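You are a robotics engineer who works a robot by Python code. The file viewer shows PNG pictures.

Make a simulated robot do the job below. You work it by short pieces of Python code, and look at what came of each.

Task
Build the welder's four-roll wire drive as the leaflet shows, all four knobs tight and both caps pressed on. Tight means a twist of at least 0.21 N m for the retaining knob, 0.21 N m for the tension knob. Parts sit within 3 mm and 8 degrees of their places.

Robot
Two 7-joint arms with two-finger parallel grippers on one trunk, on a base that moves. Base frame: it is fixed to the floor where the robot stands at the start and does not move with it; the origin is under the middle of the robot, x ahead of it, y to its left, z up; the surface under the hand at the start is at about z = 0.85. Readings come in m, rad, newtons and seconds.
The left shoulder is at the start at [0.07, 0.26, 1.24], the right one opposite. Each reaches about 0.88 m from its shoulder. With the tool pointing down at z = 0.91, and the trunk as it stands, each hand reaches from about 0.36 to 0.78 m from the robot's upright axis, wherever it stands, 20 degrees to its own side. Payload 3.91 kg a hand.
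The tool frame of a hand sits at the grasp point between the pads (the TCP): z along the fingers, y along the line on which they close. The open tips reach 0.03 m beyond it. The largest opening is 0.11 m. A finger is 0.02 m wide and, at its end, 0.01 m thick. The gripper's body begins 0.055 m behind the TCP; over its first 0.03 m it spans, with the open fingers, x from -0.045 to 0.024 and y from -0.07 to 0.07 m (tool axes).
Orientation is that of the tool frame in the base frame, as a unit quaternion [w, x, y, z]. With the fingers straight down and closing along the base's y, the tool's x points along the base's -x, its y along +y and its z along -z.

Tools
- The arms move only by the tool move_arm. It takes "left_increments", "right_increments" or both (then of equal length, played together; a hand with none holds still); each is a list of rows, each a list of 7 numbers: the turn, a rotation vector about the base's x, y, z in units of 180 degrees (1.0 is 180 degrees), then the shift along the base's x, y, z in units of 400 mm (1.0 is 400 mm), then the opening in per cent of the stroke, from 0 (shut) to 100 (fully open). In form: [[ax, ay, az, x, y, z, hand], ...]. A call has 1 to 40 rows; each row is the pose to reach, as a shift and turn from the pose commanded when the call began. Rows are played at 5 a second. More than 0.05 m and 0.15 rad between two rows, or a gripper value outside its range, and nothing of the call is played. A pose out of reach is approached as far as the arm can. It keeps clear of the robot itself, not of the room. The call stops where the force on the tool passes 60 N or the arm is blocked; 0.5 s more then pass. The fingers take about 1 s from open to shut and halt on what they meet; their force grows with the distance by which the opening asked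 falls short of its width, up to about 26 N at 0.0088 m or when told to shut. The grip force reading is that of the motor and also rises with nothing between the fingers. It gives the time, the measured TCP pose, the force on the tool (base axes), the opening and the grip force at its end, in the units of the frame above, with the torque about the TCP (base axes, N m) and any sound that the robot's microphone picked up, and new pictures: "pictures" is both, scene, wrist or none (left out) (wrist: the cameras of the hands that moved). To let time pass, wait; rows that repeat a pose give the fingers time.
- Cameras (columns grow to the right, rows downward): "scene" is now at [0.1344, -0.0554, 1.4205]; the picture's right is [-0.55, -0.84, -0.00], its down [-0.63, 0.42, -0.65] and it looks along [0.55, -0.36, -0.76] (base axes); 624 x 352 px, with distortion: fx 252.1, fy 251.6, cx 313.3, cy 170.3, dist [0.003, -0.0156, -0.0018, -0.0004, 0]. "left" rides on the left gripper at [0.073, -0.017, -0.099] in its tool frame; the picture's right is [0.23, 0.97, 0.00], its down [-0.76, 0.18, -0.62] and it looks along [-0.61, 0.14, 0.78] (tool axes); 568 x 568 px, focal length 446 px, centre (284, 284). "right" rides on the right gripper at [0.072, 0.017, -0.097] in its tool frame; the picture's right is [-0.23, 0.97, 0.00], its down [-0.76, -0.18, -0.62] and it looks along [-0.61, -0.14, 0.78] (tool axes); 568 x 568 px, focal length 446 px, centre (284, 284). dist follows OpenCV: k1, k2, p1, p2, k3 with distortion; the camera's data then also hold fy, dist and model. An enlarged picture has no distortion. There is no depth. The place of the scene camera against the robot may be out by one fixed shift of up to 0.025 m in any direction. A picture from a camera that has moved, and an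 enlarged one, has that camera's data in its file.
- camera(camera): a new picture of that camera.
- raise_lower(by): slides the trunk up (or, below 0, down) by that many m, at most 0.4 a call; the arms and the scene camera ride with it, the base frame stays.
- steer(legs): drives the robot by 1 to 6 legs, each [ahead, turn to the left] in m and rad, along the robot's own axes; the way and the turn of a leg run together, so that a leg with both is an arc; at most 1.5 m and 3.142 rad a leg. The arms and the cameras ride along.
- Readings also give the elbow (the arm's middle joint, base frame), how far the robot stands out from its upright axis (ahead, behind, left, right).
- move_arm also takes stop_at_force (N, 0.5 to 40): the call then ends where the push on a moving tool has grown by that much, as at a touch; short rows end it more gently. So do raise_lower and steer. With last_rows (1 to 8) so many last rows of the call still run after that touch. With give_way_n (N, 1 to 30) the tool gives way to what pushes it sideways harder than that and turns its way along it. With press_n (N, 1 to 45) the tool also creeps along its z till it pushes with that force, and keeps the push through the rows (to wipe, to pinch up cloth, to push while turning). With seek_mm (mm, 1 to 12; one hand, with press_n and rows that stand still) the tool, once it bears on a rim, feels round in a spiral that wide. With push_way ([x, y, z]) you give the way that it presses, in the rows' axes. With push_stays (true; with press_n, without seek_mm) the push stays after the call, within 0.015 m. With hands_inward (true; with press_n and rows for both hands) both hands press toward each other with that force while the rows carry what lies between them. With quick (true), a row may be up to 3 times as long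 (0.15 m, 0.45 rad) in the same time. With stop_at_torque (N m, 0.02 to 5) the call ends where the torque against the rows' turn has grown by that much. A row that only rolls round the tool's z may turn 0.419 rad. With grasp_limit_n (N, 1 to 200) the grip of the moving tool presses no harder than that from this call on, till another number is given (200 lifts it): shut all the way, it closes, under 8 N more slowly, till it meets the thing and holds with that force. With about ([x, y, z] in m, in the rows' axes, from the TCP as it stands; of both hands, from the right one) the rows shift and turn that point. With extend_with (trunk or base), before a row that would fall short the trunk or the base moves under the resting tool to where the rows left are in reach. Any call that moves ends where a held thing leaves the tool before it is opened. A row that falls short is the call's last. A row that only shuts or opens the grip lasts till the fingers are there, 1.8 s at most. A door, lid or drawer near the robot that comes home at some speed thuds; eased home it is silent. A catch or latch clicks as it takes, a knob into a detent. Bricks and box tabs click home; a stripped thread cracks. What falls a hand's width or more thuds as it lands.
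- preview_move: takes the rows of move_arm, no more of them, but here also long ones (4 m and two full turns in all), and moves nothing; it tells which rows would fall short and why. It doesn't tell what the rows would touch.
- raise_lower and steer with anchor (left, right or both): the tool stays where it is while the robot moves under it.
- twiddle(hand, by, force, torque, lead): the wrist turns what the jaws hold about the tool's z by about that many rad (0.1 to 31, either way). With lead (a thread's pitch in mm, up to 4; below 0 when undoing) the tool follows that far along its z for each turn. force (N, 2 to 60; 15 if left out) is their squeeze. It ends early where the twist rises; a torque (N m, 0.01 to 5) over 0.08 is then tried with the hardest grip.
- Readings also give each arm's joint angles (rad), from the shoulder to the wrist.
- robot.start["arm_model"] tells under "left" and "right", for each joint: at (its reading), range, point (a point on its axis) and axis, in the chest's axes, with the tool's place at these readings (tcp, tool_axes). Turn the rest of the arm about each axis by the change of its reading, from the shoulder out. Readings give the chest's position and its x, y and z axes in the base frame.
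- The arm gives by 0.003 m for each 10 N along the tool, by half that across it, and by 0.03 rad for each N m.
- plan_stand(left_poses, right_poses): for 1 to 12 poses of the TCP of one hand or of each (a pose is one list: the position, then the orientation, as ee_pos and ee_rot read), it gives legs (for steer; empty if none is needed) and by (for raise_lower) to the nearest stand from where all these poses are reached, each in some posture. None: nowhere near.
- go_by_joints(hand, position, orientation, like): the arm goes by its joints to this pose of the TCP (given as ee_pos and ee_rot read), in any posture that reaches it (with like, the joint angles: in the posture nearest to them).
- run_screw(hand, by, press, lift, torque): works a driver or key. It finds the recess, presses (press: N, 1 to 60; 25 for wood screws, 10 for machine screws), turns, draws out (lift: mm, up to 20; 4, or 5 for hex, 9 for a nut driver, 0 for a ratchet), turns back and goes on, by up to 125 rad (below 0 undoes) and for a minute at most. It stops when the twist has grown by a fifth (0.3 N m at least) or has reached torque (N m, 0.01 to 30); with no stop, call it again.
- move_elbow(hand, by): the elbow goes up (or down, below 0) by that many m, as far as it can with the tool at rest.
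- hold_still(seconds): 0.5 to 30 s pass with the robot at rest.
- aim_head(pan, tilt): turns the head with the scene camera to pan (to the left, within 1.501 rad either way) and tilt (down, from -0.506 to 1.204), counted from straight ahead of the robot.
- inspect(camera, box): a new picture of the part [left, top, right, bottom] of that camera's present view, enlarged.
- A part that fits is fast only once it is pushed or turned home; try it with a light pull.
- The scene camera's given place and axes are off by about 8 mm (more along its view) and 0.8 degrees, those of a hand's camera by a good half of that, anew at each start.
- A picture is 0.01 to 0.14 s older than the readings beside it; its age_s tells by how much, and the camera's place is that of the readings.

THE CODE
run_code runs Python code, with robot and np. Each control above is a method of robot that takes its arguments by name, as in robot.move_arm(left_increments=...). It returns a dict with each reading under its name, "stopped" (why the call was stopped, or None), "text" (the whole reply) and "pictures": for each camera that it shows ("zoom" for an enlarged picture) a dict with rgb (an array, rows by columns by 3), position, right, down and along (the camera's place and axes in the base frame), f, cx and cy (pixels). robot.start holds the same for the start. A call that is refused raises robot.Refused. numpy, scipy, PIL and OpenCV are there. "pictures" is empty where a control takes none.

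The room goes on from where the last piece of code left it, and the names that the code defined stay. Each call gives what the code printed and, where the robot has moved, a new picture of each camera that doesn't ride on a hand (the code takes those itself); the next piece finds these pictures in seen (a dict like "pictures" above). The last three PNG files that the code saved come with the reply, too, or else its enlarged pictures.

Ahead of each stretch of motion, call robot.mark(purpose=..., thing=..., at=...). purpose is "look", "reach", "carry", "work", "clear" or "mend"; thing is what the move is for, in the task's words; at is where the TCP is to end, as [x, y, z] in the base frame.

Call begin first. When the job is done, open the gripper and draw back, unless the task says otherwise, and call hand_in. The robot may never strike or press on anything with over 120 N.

Request:
begin()

```text
The code runs in /workdir/runs/start0.
clock: 0.0
left_ee_pos: [0.3164, -0.0228, 1.2083]
left_ee_rot: [0.0, -0.001, 1.0, 0.0]
left_contact_force: [-0.9, 0.7, -0.2]
left_wrist_torque: [0.01, 0.03, -0.02]
left_finger_gap: 0.11
left_finger_force: 0.1
left_joint angles: [2.375, -0.003, -1.56, 2.044, -1.134, 0.7, -2.499]
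left_elbow: [0.3316, 0.2271, 1.511]
right_ee_pos: [0.3556, -0.5245, 1.167]
right_ee_rot: [0.0, 0.0, 1.0, 0.0]
right_contact_force: [-0.1, 0.9, 0.4]
right_wrist_torque: [0.04, -0.01, 0.02]
right_finger_gap: 0.1103
right_finger_force: 0.1
right_joint angles: [-0.045, 2.309, -0.042, 2.049, -1.098, 0.597, 2.197]
right_elbow: [0.1102, -0.5403, 1.494]
trunk travel left (down, up): [-0.75, 0.19]
robot x, y, heading: [0.0048, 0.0009, -0.002]
stands out: [0.412, 0.284, 0.323, 0.621]
chest position: [-0.0003, -0.0001, 1.2408]
chest axes: [[1.0, 0.0, -0.0001], [0.0, 1.0, 0.0002], [0.0001, -0.0002, 1.0]]
head pan, tilt: [-0.579, 0.86]
at 0 s; pictures: scene
```

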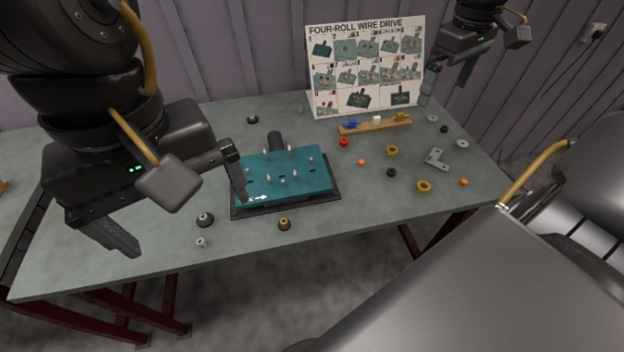

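```python
print(robot.start.keys())
print(robot.start['text'] if 'text' in robot.start else '')
from PIL import Image
def save(p,name):
    Image.fromarray(np.asarray(p['rgb']).astype(np.uint8)).save(name)
r=robot.inspect(camera='scene',box=[295,5,435,125])
print(r['text']); z=r['pictures']['zoom']; print({k:(v if k!='rgb' else v.shape) for k,v in z.items()})
save(z,'leaf.png')
print({k:(v if k!='rgb' else v.shape) for k,v in robot.start['pictures']['scene'].items()})
print(robot.start['arm_model'])
```

```text
dict_keys(['stopped', 'text', 'clock', 'left_ee_pos', 'left_ee_rot', 'left_contact_force', 'left_wrist_torque', 'left_finger_gap', 'left_finger_force', 'left_joint angles', 'left_elbow', 'right_ee_pos', 'right_ee_rot', 'right_contact_force', 'right_wrist_torque', 'right_finger_gap', 'right_finger_force', 'right_joint angles', 'right_elbow', 'trunk travel left (down, up)', 'robot x, y, heading', 'stands out', 'chest position', 'chest axes', 'head pan, tilt', 'pictures', 'arm_model'])
clock: 0.0
left_ee_pos: [0.3164, -0.0228, 1.2083]
left_ee_rot: [0.0, -0.001, 1.0, 0.0]
left_contact_force: [-0.9, 0.7, -0.2]
left_wrist_torque: [0.01, 0.03, -0.02]
left_finger_gap: 0.11
left_finger_force: 0.1
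left_joint angles: [2.375, -0.003, -1.56, 2.044, -1.134, 0.7, -2.499]
left_elbow: [0.3316, 0.2271, 1.511]
right_ee_pos: [0.3556, -0.5245, 1.167]
right_ee_rot: [0.0, 0.0, 1.0, 0.0]
right_contact_force: [-0.1, 0.9, 0.4]
right_wrist_torque: [0.04, -0.01, 0.02]
right_finger_gap: 0.1103
right_finger_force: 0.1
right_joint angles: [-0.045, 2.309, -0.042, 2.049, -1.098, 0.597, 2.197]
right_elbow: [0.1102, -0.5403, 1.494]
trunk travel left (down, up): [-0.75, 0.19]
robot x, y, heading: [0.0048, 0.0009, -0.002]
stands out: [0.412, 0.284, 0.323, 0.621]
chest position: [-0.0003, -0.0001, 1.2408]
chest axes: [[1.0, 0.0, -0.0001], [0.0, 1.0, 0.0002], [0.0001, -0.0002, 1.0]]
head pan, tilt: [-0.579, 0.86]
2.90 times; it has an f, cx and cy of its own
{'position': array([ 0.1344, -0.0554,  1.4205]), 'right': array([-5.473e-01, -8.369e-01, -1.000e-04]), 'down': array([-0.6348,  0.4153, -0.6516]), 'along': array([ 0.5454, -0.3566, -0.7586]), 'f': 732.0, 'cx': 161.2, 'cy': 481.5, 'age_s': 0.032, 'rgb': (350, 624, 3)}
{'position': array([ 0.1344, -0.0554,  1.4205]), 'right': array([-5.473e-01, -8.369e-01, -1.000e-04]), 'down': array([-0.6348,  0.4153, -0.6516]), 'along': array([ 0.5454, -0.3566, -0.7586]), 'f': 252.1, 'cx': 313.3, 'cy': 170.3, 'fy': 251.6, 'dist': array([ 0.003 , -0.0156, -0.0018, -0.0004,  0.    ]), 'model': 'radial', 'age_s': 0.032, 'rgb': (352, 624, 3)}
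{'left': {'at': [2.37539, -0.00279, -1.56032, 2.04343, -1.13446, 0.69988, -2.49914], 'range': [[-1.15192, 2.96706], [-0.40143, 2.56563], [-2.56563, 2.56563], [0.03491, 2.51327], [-1.46608, 1.46608], [-2.00713, 2.00713], [-3.00197, 3.00197]], 'point': [[0.0699, 0.1881, 0.0], [0.0699, 0.2604, 0.0], [0.1486, 0.2601, 0.0818], [0.3319, 0.2284, 0.2729], [0.2757, 0.0079, 0.2178], [0.3157, -0.022, 0.1585], [0.3157, -0.022, 0.1035]], 'axis': [[0.0, -1.0, 0.0002], [-0.7206, 0.0002, 0.6934], [-0.6934, 0.0027, -0.7206], [0.7205, -0.0106, -0.6933], [-0.613, 0.4576, -0.6441], [0.5982, 0.8013, -0.0001], [0.0001, 0.0001, 1.0]], 'slides': [False, False, False, False, False, False, False], 'tcp': [0.3157, -0.022, -0.0315], 'tool_axes': [[-1.0, -0.0012, 0.0001], [-0.0012, 1.0, -0.0001], [-0.0001, -0.0001, -1.0]]}, 'right': {'at': [-0.04451, 2.30907, -0.04259, 2.04884, -1.09799, 0.5969, 2.19754], 'range': [[-1.15192, 2.96706], [-0.40143, 2.56563], [-2.56563, 2.56563], [0.03491, 2.51327], [-1.46608, 1.46608], [-2.00713, 2.00713], [-3.00197, 3.00197]], 'point': [[0.0699, -0.1875, 0.0001], [0.0699, -0.2599, 0.0001], [0.0733, -0.3438, 0.0765], [0.1121, -0.5405, 0.2523], [0.3293, -0.4883, 0.1823], [0.3549, -0.5236, 0.1182], [0.3549, -0.5236, 0.0632]], 'axis': [[0.0, -1.0, 0.0002], [-0.999, 0.0, 0.0445], [0.0299, -0.7394, 0.6726], [0.0753, 0.6726, 0.7362], [0.485, -0.6697, 0.5623], [0.81, 0.5865, -0.0001], [0.0001, -0.0002, -1.0]], 'slides': [False, False, False, False, False, False, False], 'tcp': [0.3549, -0.5236, -0.0718], 'tool_axes': [[-1.0, 0.0001, -0.0001], [0.0001, 1.0, -0.0002], [0.0001, -0.0002, -1.0]]}}
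at 0 s; pictures: leaf.png
```

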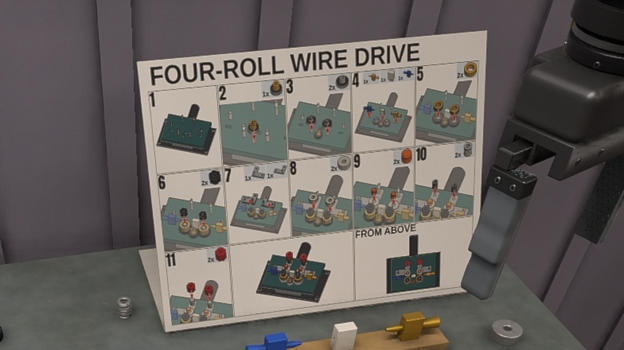

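```python
import cv2
def zoom(cam,box,name,scale=2):
    r=robot.inspect(camera=cam,box=box)
    z=r['pictures']['zoom']
    im=np.asarray(z['rgb']).astype(np.uint8)
    if scale!=1: im=cv2.resize(im,None,fx=scale,fy=scale,interpolation=cv2.INTER_CUBIC)
    Image.fromarray(im).save(name)
    print(r['text'], z['rgb'].shape)
    return z
zoom('scene',[305,28,368,64],'l1.png')
zoom('scene',[362,26,425,62],'l2.png')
zoom('scene',[308,58,371,94],'l3.png')
```

```text
9.70 times; it has an f, cx and cy of its own (350, 624, 3)
9.68 times; it has an f, cx and cy of its own (350, 624, 3)
9.75 times; it has an f, cx and cy of its own (350, 624, 3)
at 0 s; pictures: l1.png, l2.png, l3.png
```

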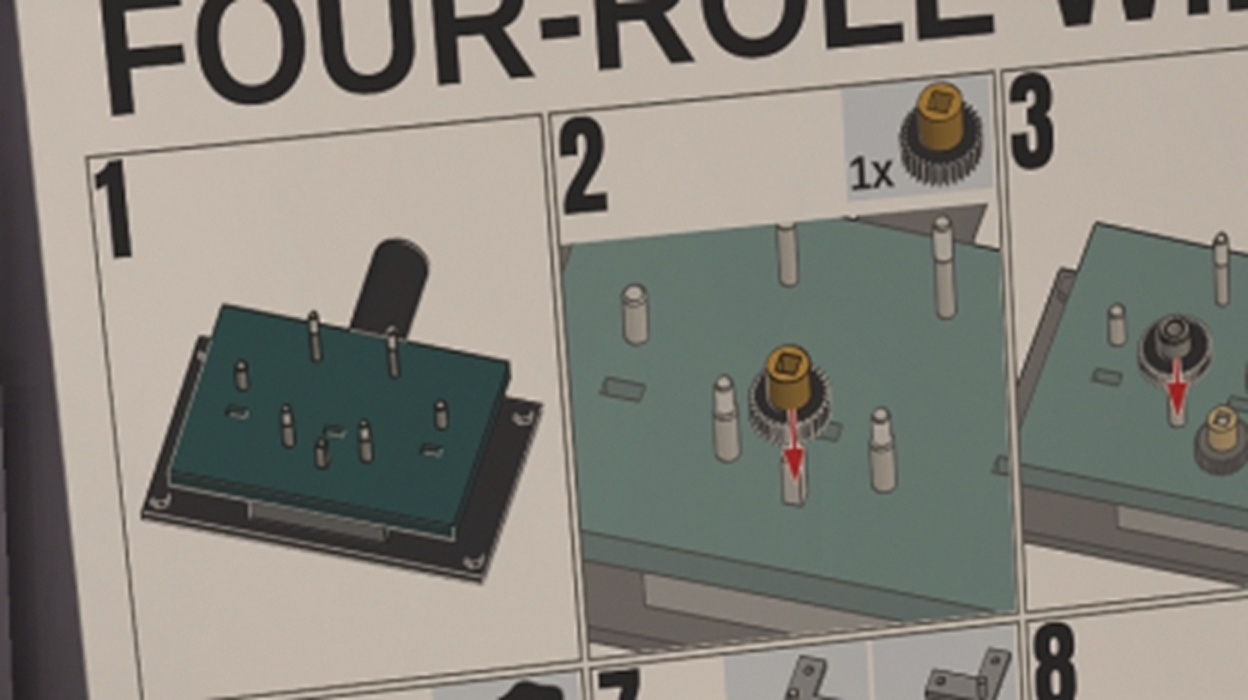

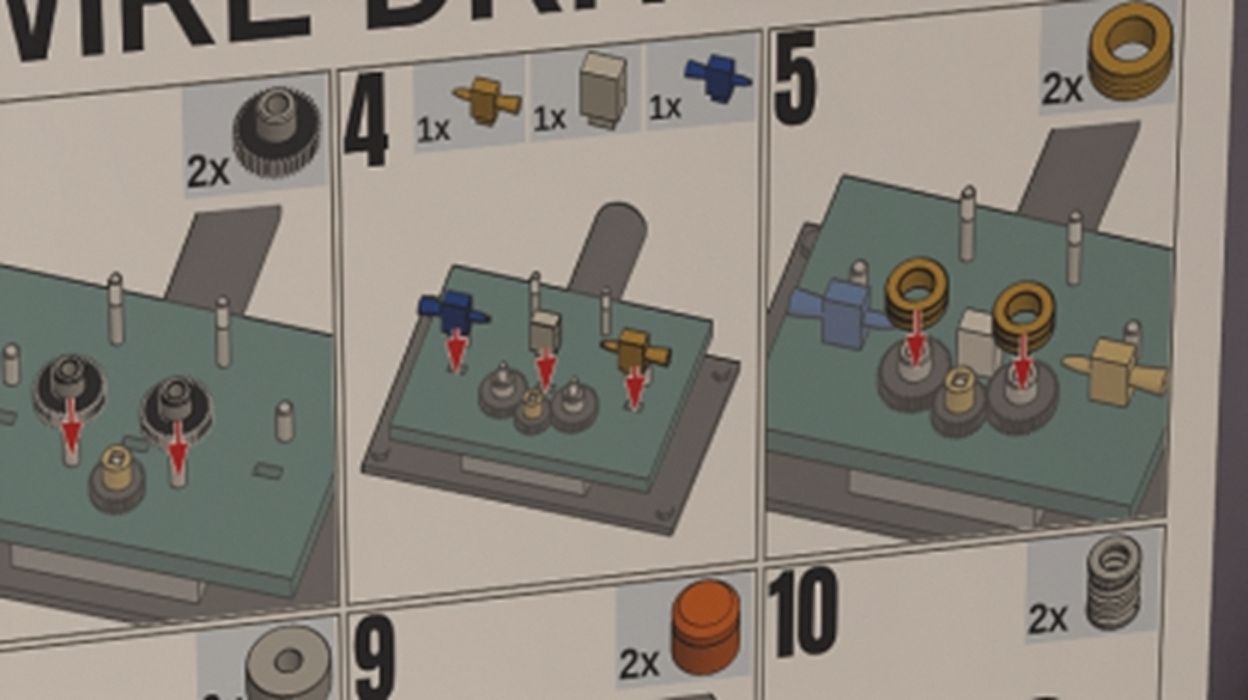

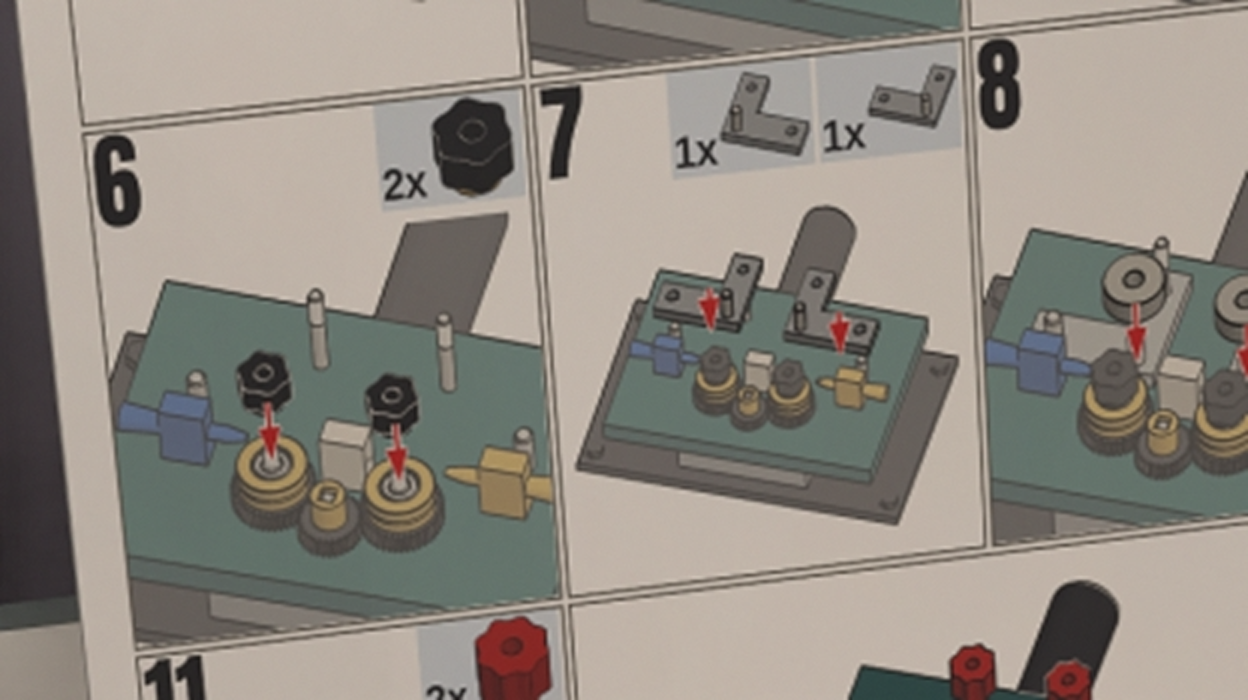

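```python
zoom('scene',[358,54,421,90],'l1.png')
zoom('scene',[310,84,373,120],'l2.png')
zoom('scene',[358,78,421,114],'l3.png')
```

```text
9.73 times; it has an f, cx and cy of its own (350, 624, 3)
9.73 times; it has an f, cx and cy of its own (350, 624, 3)
9.73 times; it has an f, cx and cy of its own (350, 624, 3)
at 0 s; pictures: l1.png, l2.png, l3.png
```

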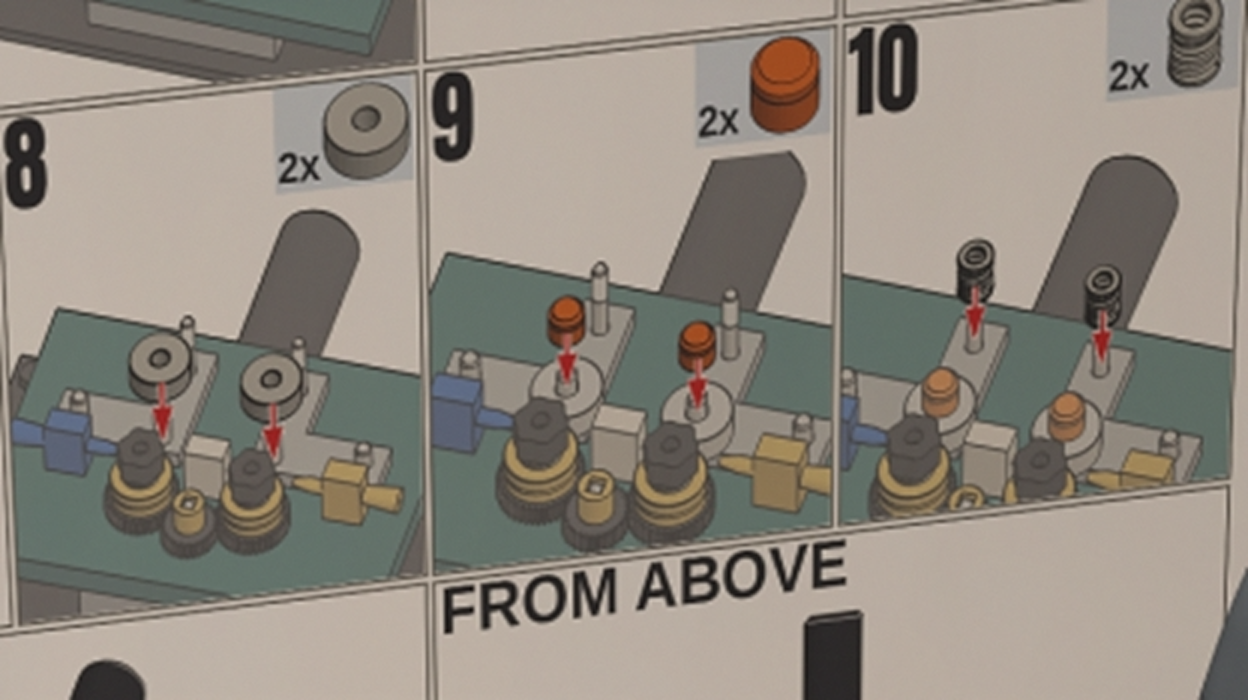

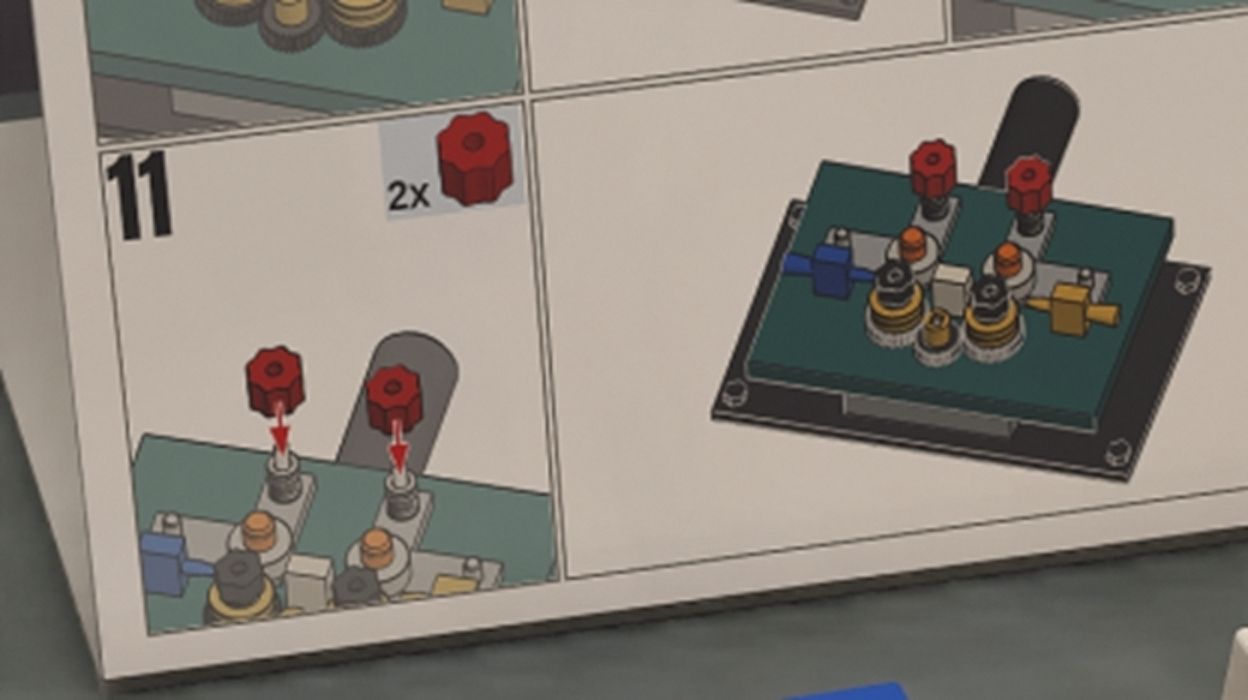

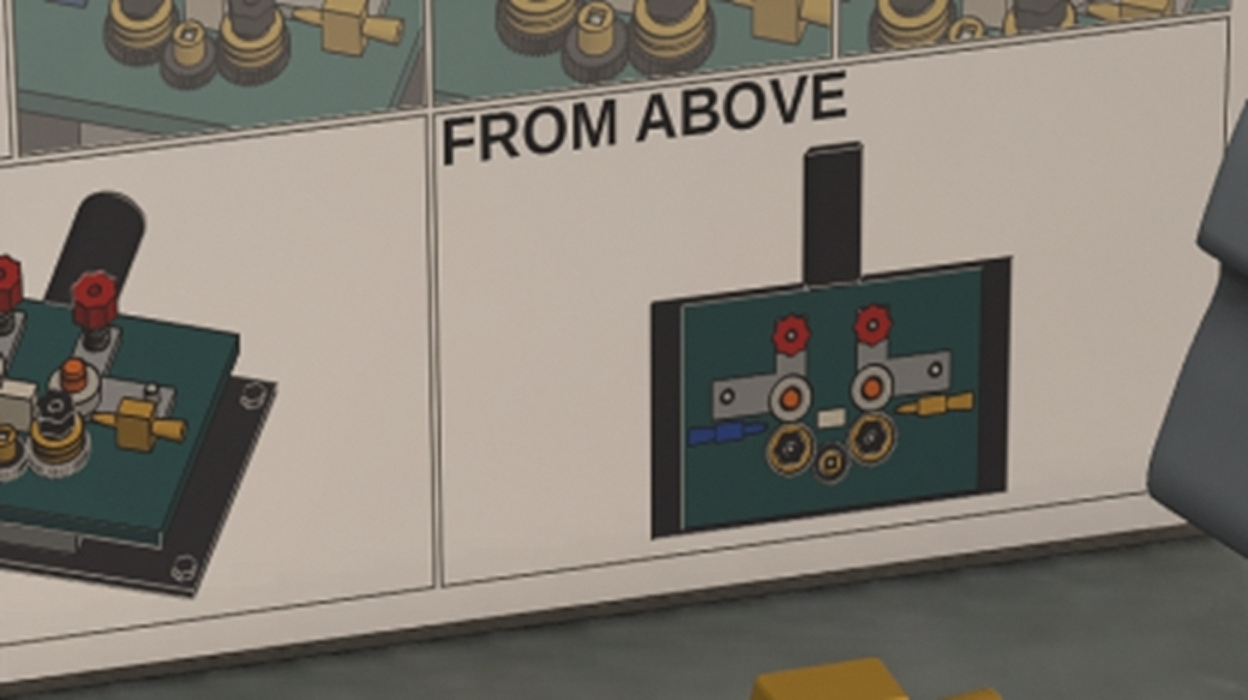

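```python
zoom('scene',[215,125,355,230],'l1.png')
zoom('scene',[330,105,480,200],'l2.png')
zoom('scene',[170,175,310,260],'l3.png')
```

```text
3.32 times; it has an f, cx and cy of its own (350, 624, 3)
3.67 times; it has an f, cx and cy of its own (350, 624, 3)
4.09 times; it has an f, cx and cy of its own (350, 624, 3)
at 0 s; pictures: l1.png, l2.png, l3.png
```

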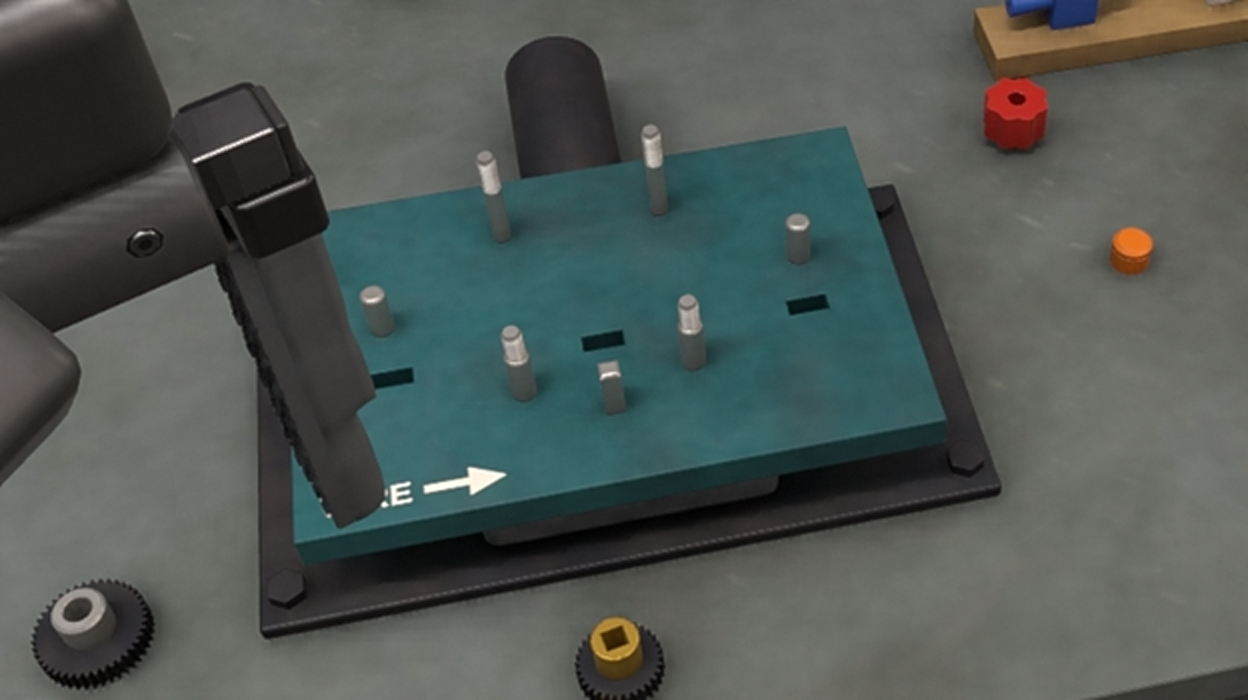

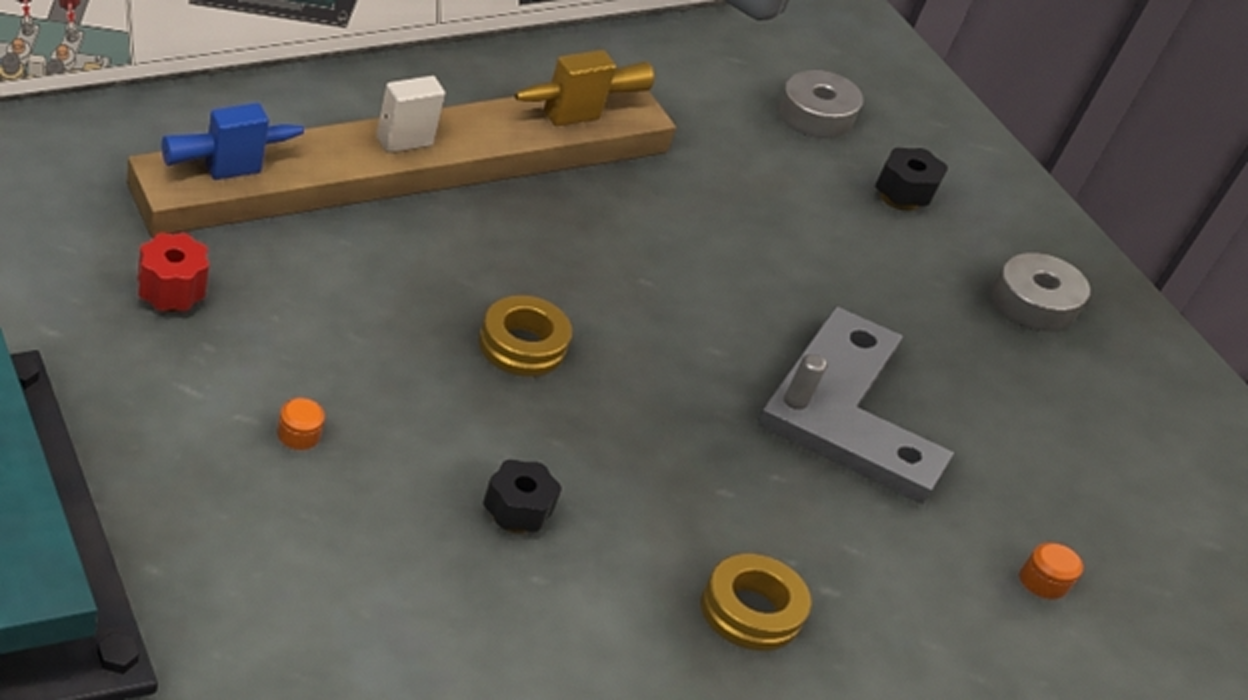

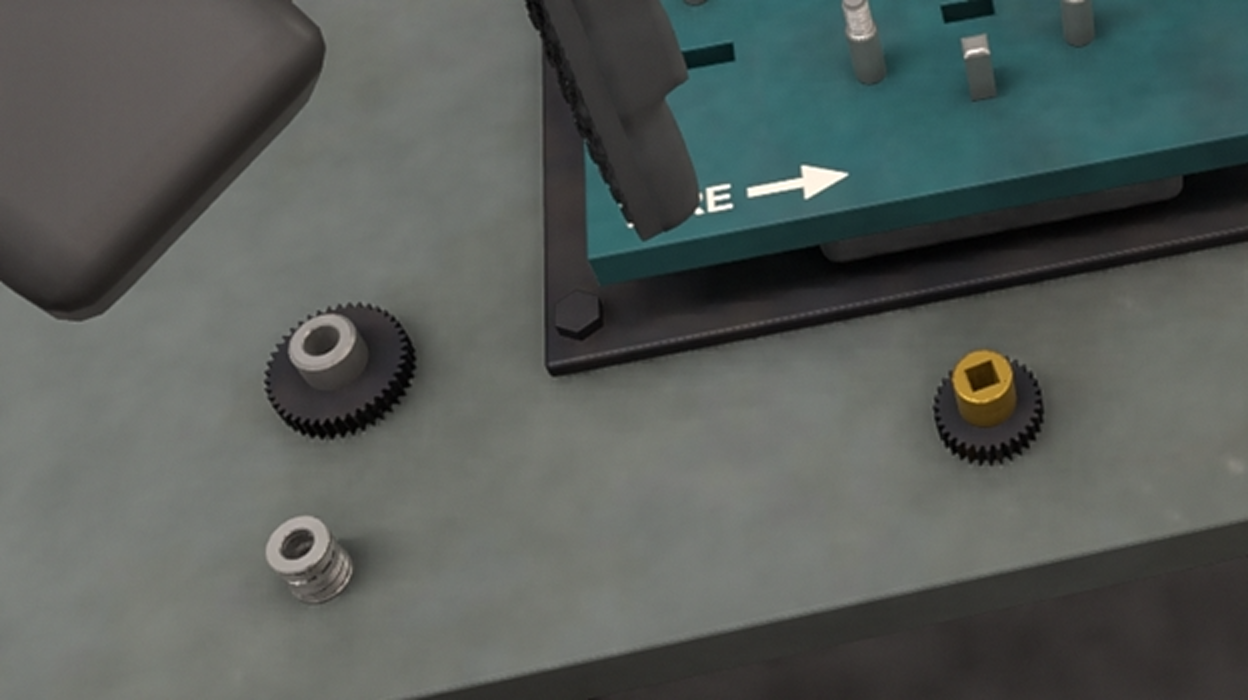

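```python
def info(p): print({k:(np.round(v,4).tolist() if k not in('rgb','model') else None) for k,v in p.items()})
rl=robot.camera(camera='left'); pl0=rl['pictures']['left']; info(pl0)
rr=robot.camera(camera='right'); pr0=rr['pictures']['right']; info(pr0)
def save2(p,name,s=2):
    im=np.asarray(p['rgb']).astype(np.uint8)
    if s!=1: im=cv2.resize(im,None,fx=s,fy=s,interpolation=cv2.INTER_CUBIC)
    Image.fromarray(im).save(name)
save2(pl0,'a.png');save2(pr0,'b.png'); ps0=robot.camera(camera='scene')['pictures']['scene']; save2(ps0,'c.png')
```

```text
{'position': [0.2428, -0.0408, 1.3072], 'right': [-0.2275, 0.9738, 0.0028], 'down': [0.7619, 0.1762, 0.6233], 'along': [0.6065, 0.1439, -0.782], 'f': 445.5, 'cx': 284.0, 'cy': 284.0, 'age_s': 0.041, 'rgb': None}
{'position': [0.2849, -0.5079, 1.2656], 'right': [0.2264, 0.974, 0.0021], 'down': [0.7622, -0.1785, 0.6223], 'along': [0.6065, -0.1394, -0.7828], 'f': 445.5, 'cx': 284.0, 'cy': 284.0, 'age_s': 0.031, 'rgb': None}
at 0 s; pictures: a.png, b.png, c.png
```

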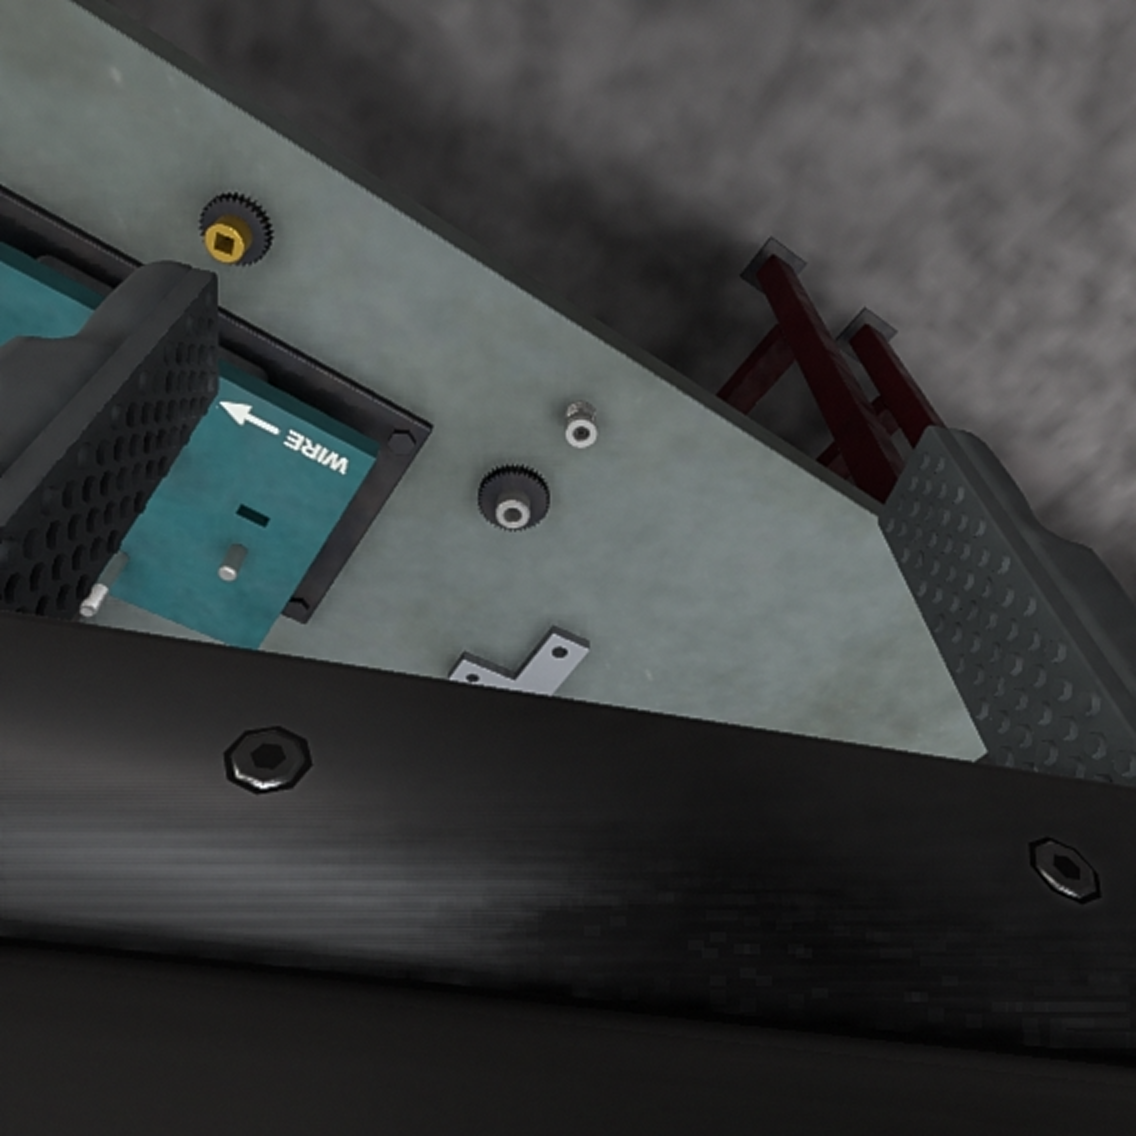

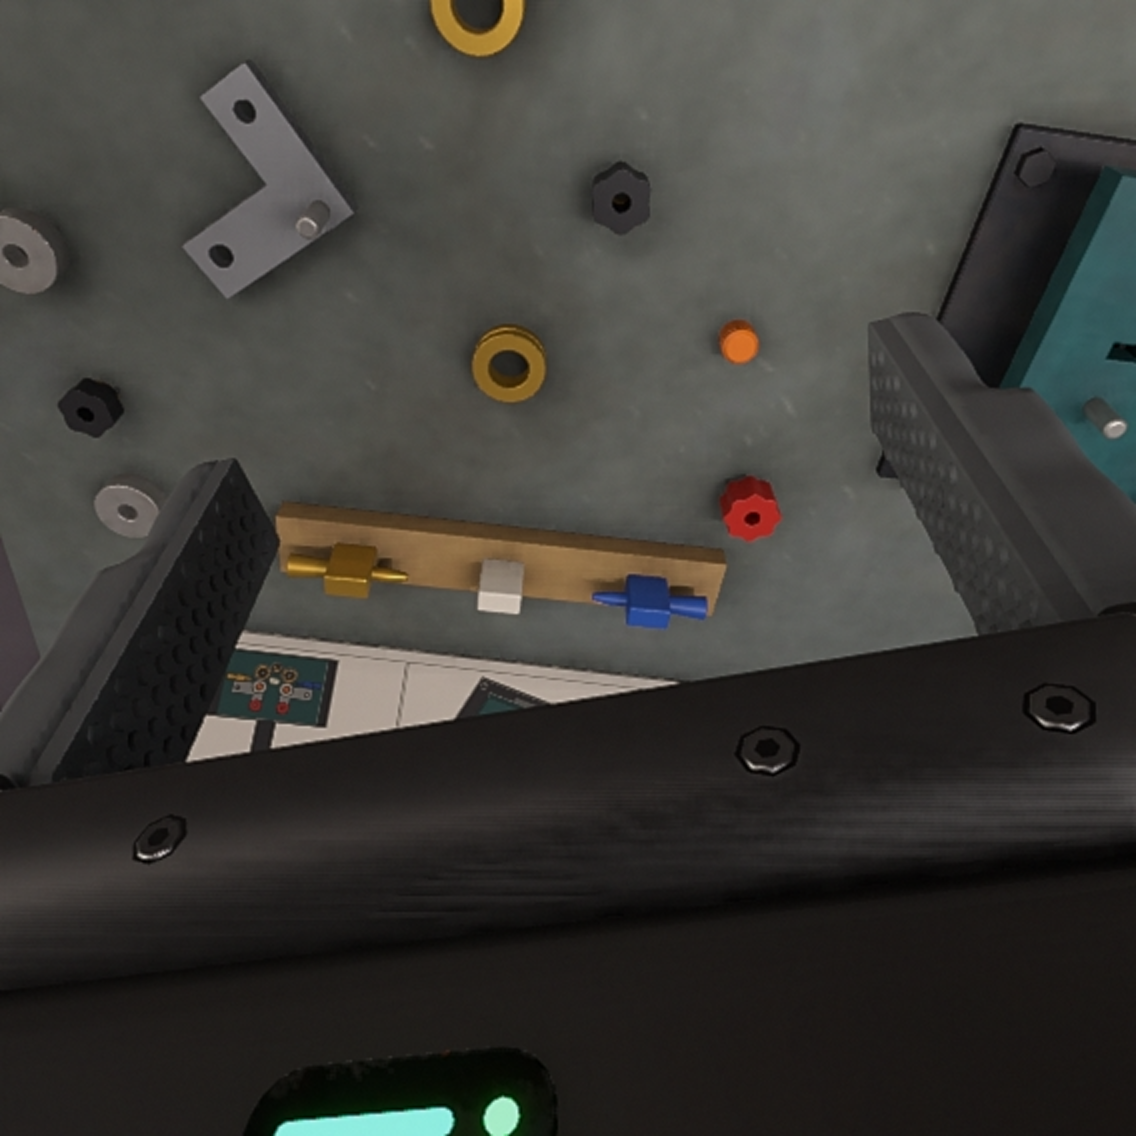

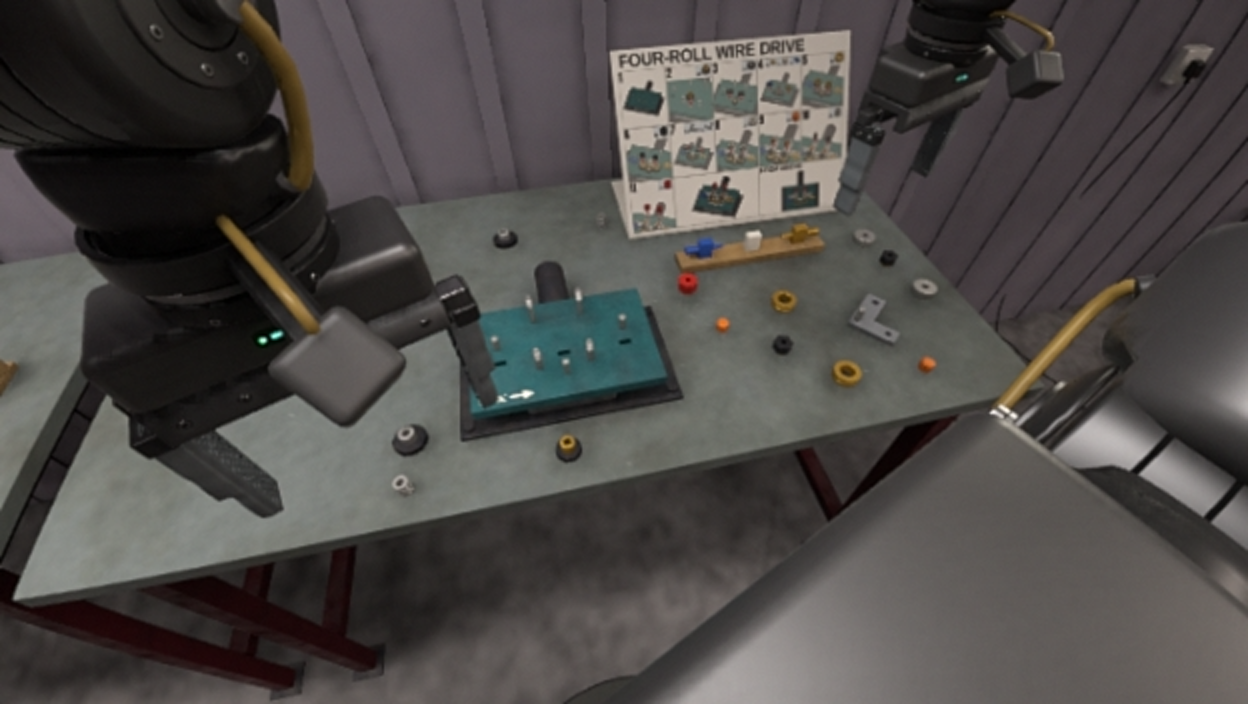

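```python
from scipy.spatial.transform import Rotation as Rot
np.set_printoptions(precision=4,suppress=True,linewidth=160)
def ray(p,u,v):
    if 'dist' in p:
        K=np.array([[p['f'],0,p['cx']],[0,p.get('fy',p['f']),p['cy']],[0,0,1.]])
        x,y=cv2.undistortPoints(np.array([[[u,v]]],float),K,np.array(p['dist'],float))[0,0]
    else:
        x=(u-p['cx'])/p['f']; y=(v-p['cy'])/p['f']
    d=np.array(p['along'])+x*np.array(p['right'])+y*np.array(p['down'])
    return np.array(p['position'],float),d/np.linalg.norm(d)
def onz(p,u,v,z):
    o,d=ray(p,u,v); return o+d*(z-o[2])/d[2]
def proj(p,X):
    X=np.atleast_2d(X)-np.array(p['position'])
    c=np.stack([X@p['right'],X@p['down'],X@p['along']],1)
    if 'dist' in p:
        K=np.array([[p['f'],0,p['cx']],[0,p.get('fy',p['f']),p['cy']],[0,0,1.]])
        return cv2.projectPoints(c,np.zeros(3),np.zeros(3),K,np.array(p['dist'],float))[0][:,0]
    return np.stack([p['cx']+p['f']*c[:,0]/c[:,2],p['cy']+p['f']*c[:,1]/c[:,2]],1)
def tri(*rays):
    A=np.zeros((3,3));b=np.zeros(3)
    for o,d in rays:
        M=np.eye(3)-np.outer(d,d);A+=M;b+=M@o
    X=np.linalg.solve(A,b)
    return X,[float(np.linalg.norm((np.eye(3)-np.outer(d,d))@(X-o))) for o,d in rays]
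S=lambda u,v:ray(ps0,u/2,v/2); L=lambda u,v:ray(pl0,u/2,v/2); R_=lambda u,v:ray(pr0,u/2,v/2)
print('pinion top',tri(S(567,441),L(225,243)))
print('gear top',tri(S(406,434),L(512,514)))
print('spring top',tri(S(400,483),L(581,433)))
print('base corner L',tri(S(462,438),L(433,428)))
print('base corner R',tri(S(682,397),R_(1018,126)))
print('red',tri(S(688,279),R_(752,518)))
print('cap',tri(S(723,322),R_(740,344)))
print('knob',tri(S(783,341),R_(621,202)))
print('roll',tri(S(784,297),R_(509,367)))
print('proll',tri(S(925,286),R_(15,255)))
print('pivotR',tri(S(622,317),R_(1114,428)))
print('pivotL',tri(S(494,339),L(228,574)))
for n,(u,v) in dict(tabNL=(20,600),tabNR=(1027,396),tabFR=(866,190),tabFL=(0,263),gear2=(505,240),spring2=(601,222),leafL=(632,238),leafR=(835,210),roll2=(847,375),cap2=(927,367),knob2=(888,260),proll2=(864,238),arm=(862,322),blue=(706,252),white=(753,246),gold=(799,240)).items():
    print(n,onz(ps0,u/2,v/2,0.85))
print('arm2',onz(pl0,280,326,0.858),onz(pl0,236,339,0.858))
```

```text
pinion top (array([ 0.3946, -0.1488,  0.9406]), [0.0010861378945634255, 0.0010861378945634487])
gear top (array([ 0.517 , -0.006 ,  0.9158]), [0.00045757584945537594, 0.00045757584945541253])
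spring top (array([0.4559, 0.0168, 0.9244]), [0.00019879684004660338, 0.00019879684004657494])
base corner L (array([ 0.4671, -0.0556,  0.9295]), [0.001488160548327389, 0.001488160548327372])
base corner R (array([ 0.4205, -0.3355,  0.8411]), [0.002123351940504809, 0.0021233519405046168])
red (array([ 0.588 , -0.4723,  0.8636]), [0.002226631283467002, 0.0022266312834670243])
cap (array([ 0.4899, -0.4662,  0.8525]), [0.002929256462594383, 0.0029292564625942675])
knob (array([ 0.4081, -0.5104,  0.8596]), [0.003124992879714216, 0.003124992879714368])
roll (array([ 0.475 , -0.58  ,  0.8563]), [0.003834345568962893, 0.003834345568962954])
proll (array([ 0.3656, -0.7782,  0.8667]), [0.0019678047687690238, 0.0019678047687690043])
pivotR (array([ 0.5378, -0.3123,  0.9123]), [0.0012620281480061235, 0.001262028148006367])
pivotL (array([ 0.5332, -0.135 ,  0.9837]), [0.00020979733340513757, 0.00020979733340527985])
tabNL [0.5908 0.4215 0.85  ]
tabNR [ 0.1599 -0.7269  0.85  ]
tabFR [ 0.615  -0.9436  0.85  ]
tabFL [1.3098 0.5173 0.85  ]
gear2 [ 0.864  -0.2713  0.85  ]
spring2 [ 0.8155 -0.4437  0.85  ]
leafL [ 0.744  -0.4657  0.85  ]
leafR [ 0.6022 -0.8388  0.85  ]
roll2 [ 0.3207 -0.5483  0.85  ]
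cap2 [ 0.2674 -0.6552  0.85  ]
knob2 [ 0.4507 -0.8023  0.85  ]
proll2 [ 0.5142 -0.8164  0.85  ]
arm [ 0.3774 -0.6476  0.85  ]
blue [ 0.6401 -0.5527  0.85  ]
white [ 0.6073 -0.633   0.85  ]
gold [ 0.5746 -0.7138  0.85  ]
arm2 [0.6654 0.0535 0.858 ] [ 0.7046 -0.0021  0.858 ]
at 0 s; pictures: none, as the robot has not moved
```

```python
zs1=zoom('scene',[235,138,330,195],'l1.png')
zs2=zoom('scene',[225,100,325,135],'l2.png')
zs3=zoom('scene',[230,270,380,352],'l3.png')
print(onz(ps0,295,343,0.3),onz(ps0,295,343,0.0))
```

```text
6.13 times; it has an f, cx and cy of its own (350, 624, 3)
6.25 times; it has an f, cx and cy of its own (350, 624, 3)
4.13 times; it has an f, cx and cy of its own (350, 624, 3)
[ 0.2706 -0.0637  0.3   ] [ 0.3071 -0.066   0.    ]
at 0 s; pictures: l1.png, l2.png, l3.png
```

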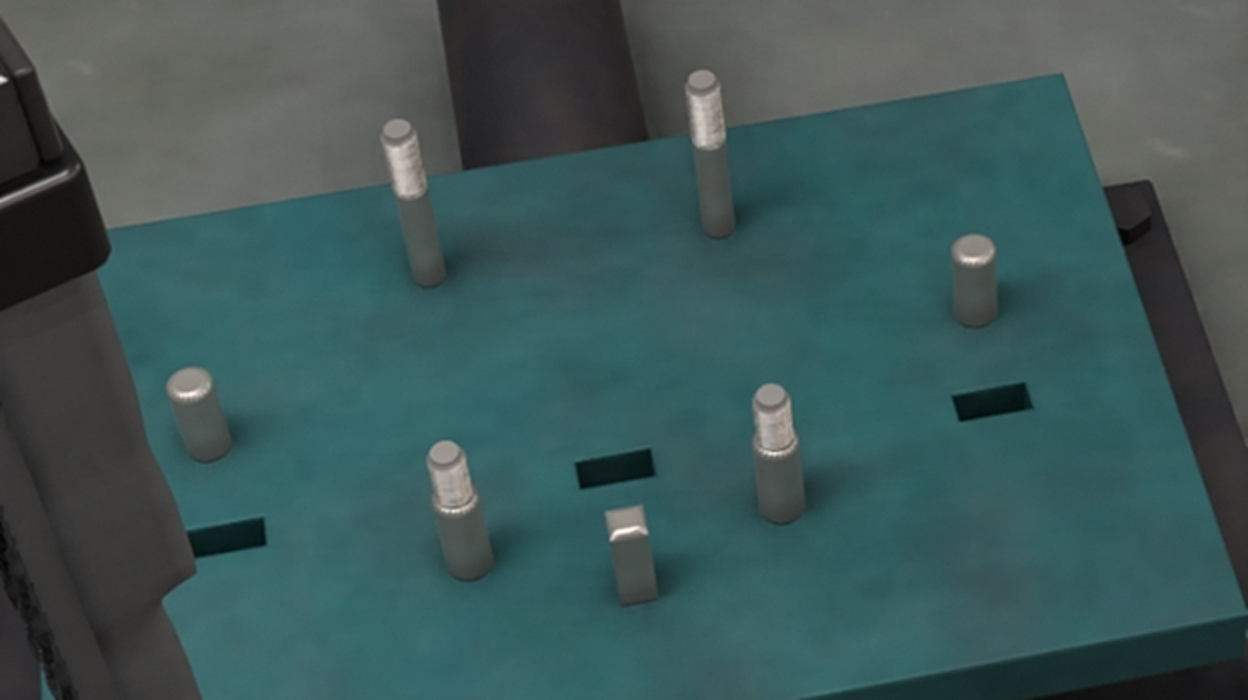

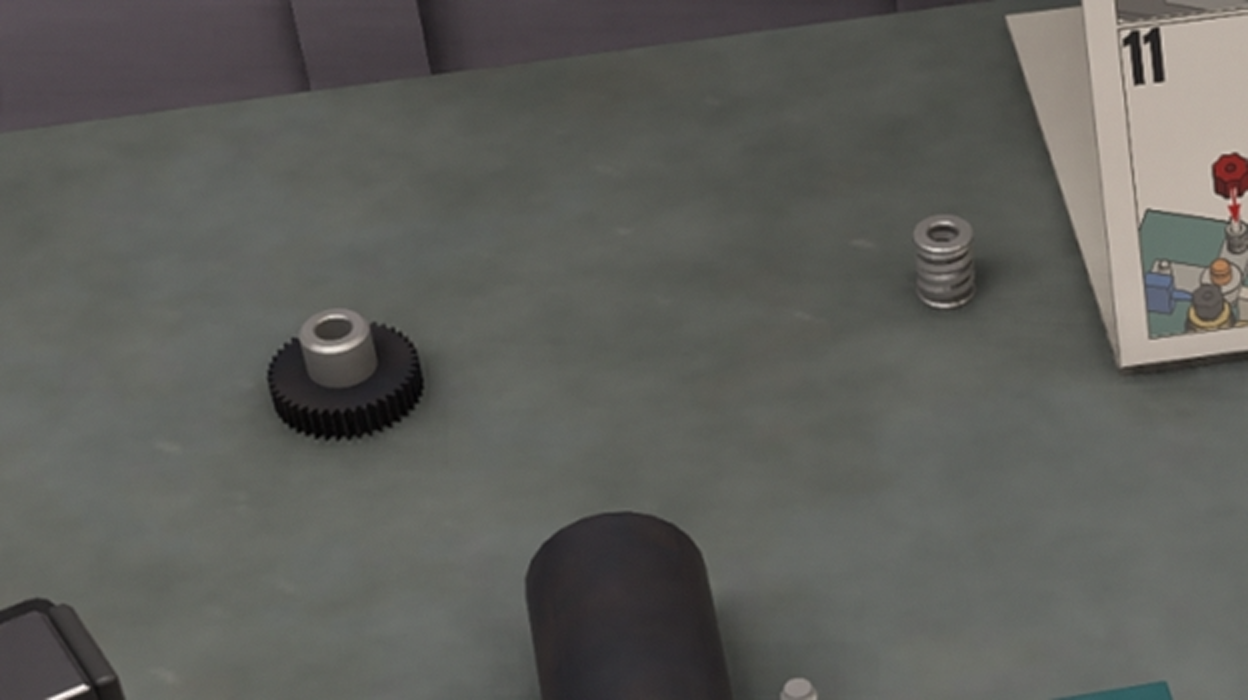

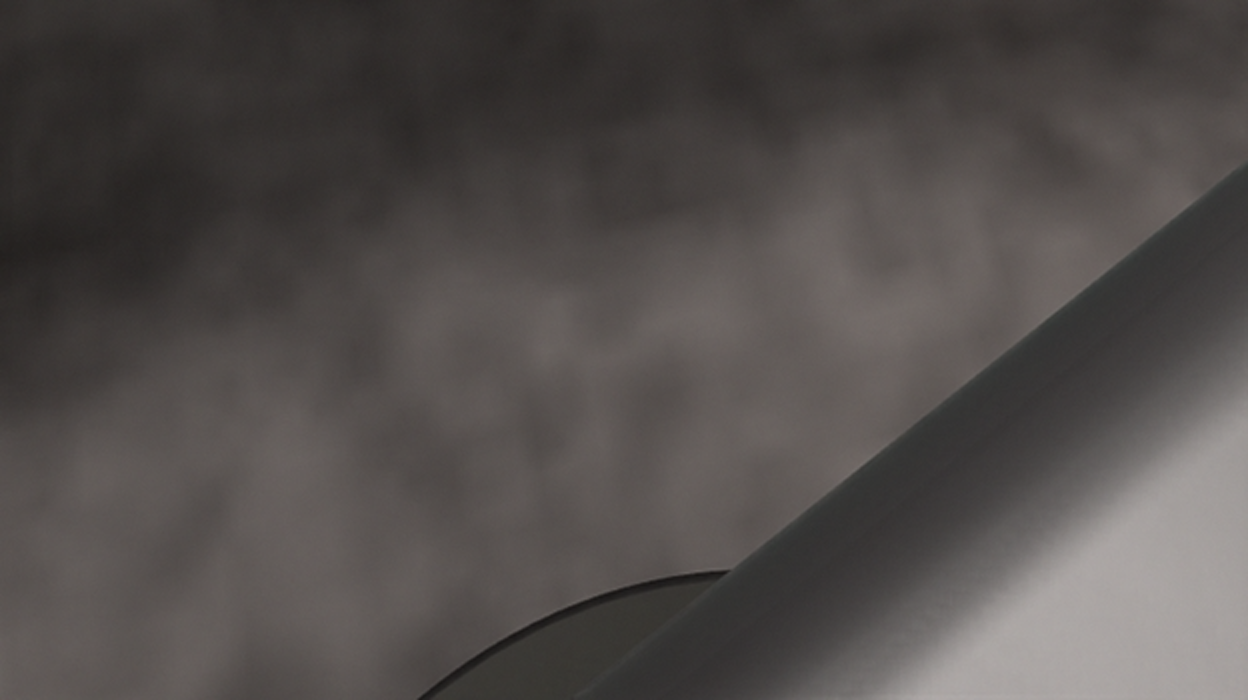

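```python
def height(p,base,top,z0):
    B=onz(p,*base,z0); o,d=ray(p,*top)
    X,e=tri((o,d),(B,np.array([0,0,1.])))
    return B,X[2]-z0,e[0]
z0=0.89
pins=dict(tL=((429,273),(397,128)),tR=((718,226),(702,79)),pL=((208,446),(189,382)),pR=((976,311),(973,247)),sL=((470,561),(445,453)),sR=((783,504),(770,395)),sq=((637,590),(626,517)))
P={}
for k,(b,t) in pins.items():
    B,h,e=height(zs1,np.array(b)/2,np.array(t)/2,z0); P[k]=B; print(k,B,round(h,4),round(e,4))
for k,c in dict(slotM=[(575,462),(650,449),(655,474),(580,489)],slotR=[(951,396),(1026,383),(1033,408),(959,422)],slotL=[(264,517),(267,546)]).items():
    Q=np.array([onz(zs1,u/2,v/2,z0) for u,v in c]);P[k]=Q.mean(0);print(k,Q.mean(0),np.linalg.norm(Q[0]-Q[1]),np.linalg.norm(Q[1]-Q[-2]))
e=P['pL']-P['pR'];e/=np.linalg.norm(e);print('yaw',np.degrees(np.arctan2(-e[0],e[1])))
eu=np.array([e[1],-e[0],0]);
for k in P: print(k,np.round(1000*np.array([(P[k]-P['slotM'])@eu,(P[k]-P['slotM'])@e]),1))
zr=zoom('right',[130,230,380,330],'l1.png')
zr2=zoom('right',[70,20,200,160],'l2.png')
zr3=zoom('right',[220,70,400,280],'l3.png')
```

```text
tL [ 0.6209 -0.2134  0.89  ] 0.0475 0.0002
tR [ 0.5971 -0.2776  0.89  ] 0.0479 0.0001
pL [ 0.6004 -0.1486  0.89  ] 0.0218 0.0
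pR [ 0.5407 -0.3141  0.89  ] 0.0216 0.0003
sL [ 0.5393 -0.1829  0.89  ] 0.0368 0.0002
sR [ 0.5159 -0.2476  0.89  ] 0.0368 0.0004
sq [ 0.5127 -0.2093  0.89  ] 0.0252 0.0
slotM [ 0.5449 -0.2215  0.89  ] 0.0168047248665288 0.007375051790284684
slotR [ 0.5154 -0.3021  0.89  ] 0.017423408709199693 0.007613798733646217
slotL [ 0.571  -0.1493  0.89  ] 0.008253009966024507 0.008253009966024507
yaw -19.820240432976235
tL [68.7 33.4]
tR [ 68.1 -35.1]
pL [27.4 87.4]
pR [ 27.4 -88.5]
sL [-18.4  34.5]
sR [-18.5 -34.3]
sq [-34.5   0.5]
slotM [0. 0.]
slotR [ -0.5 -85.8]
slotL [ 0.  76.8]
2.27 times; it has an f, cx and cy of its own (568, 568, 3)
4.06 times; it has an f, cx and cy of its own (568, 568, 3)
2.70 times; it has an f, cx and cy of its own (568, 568, 3)
at 0 s; pictures: l1.png, l2.png, l3.png
```

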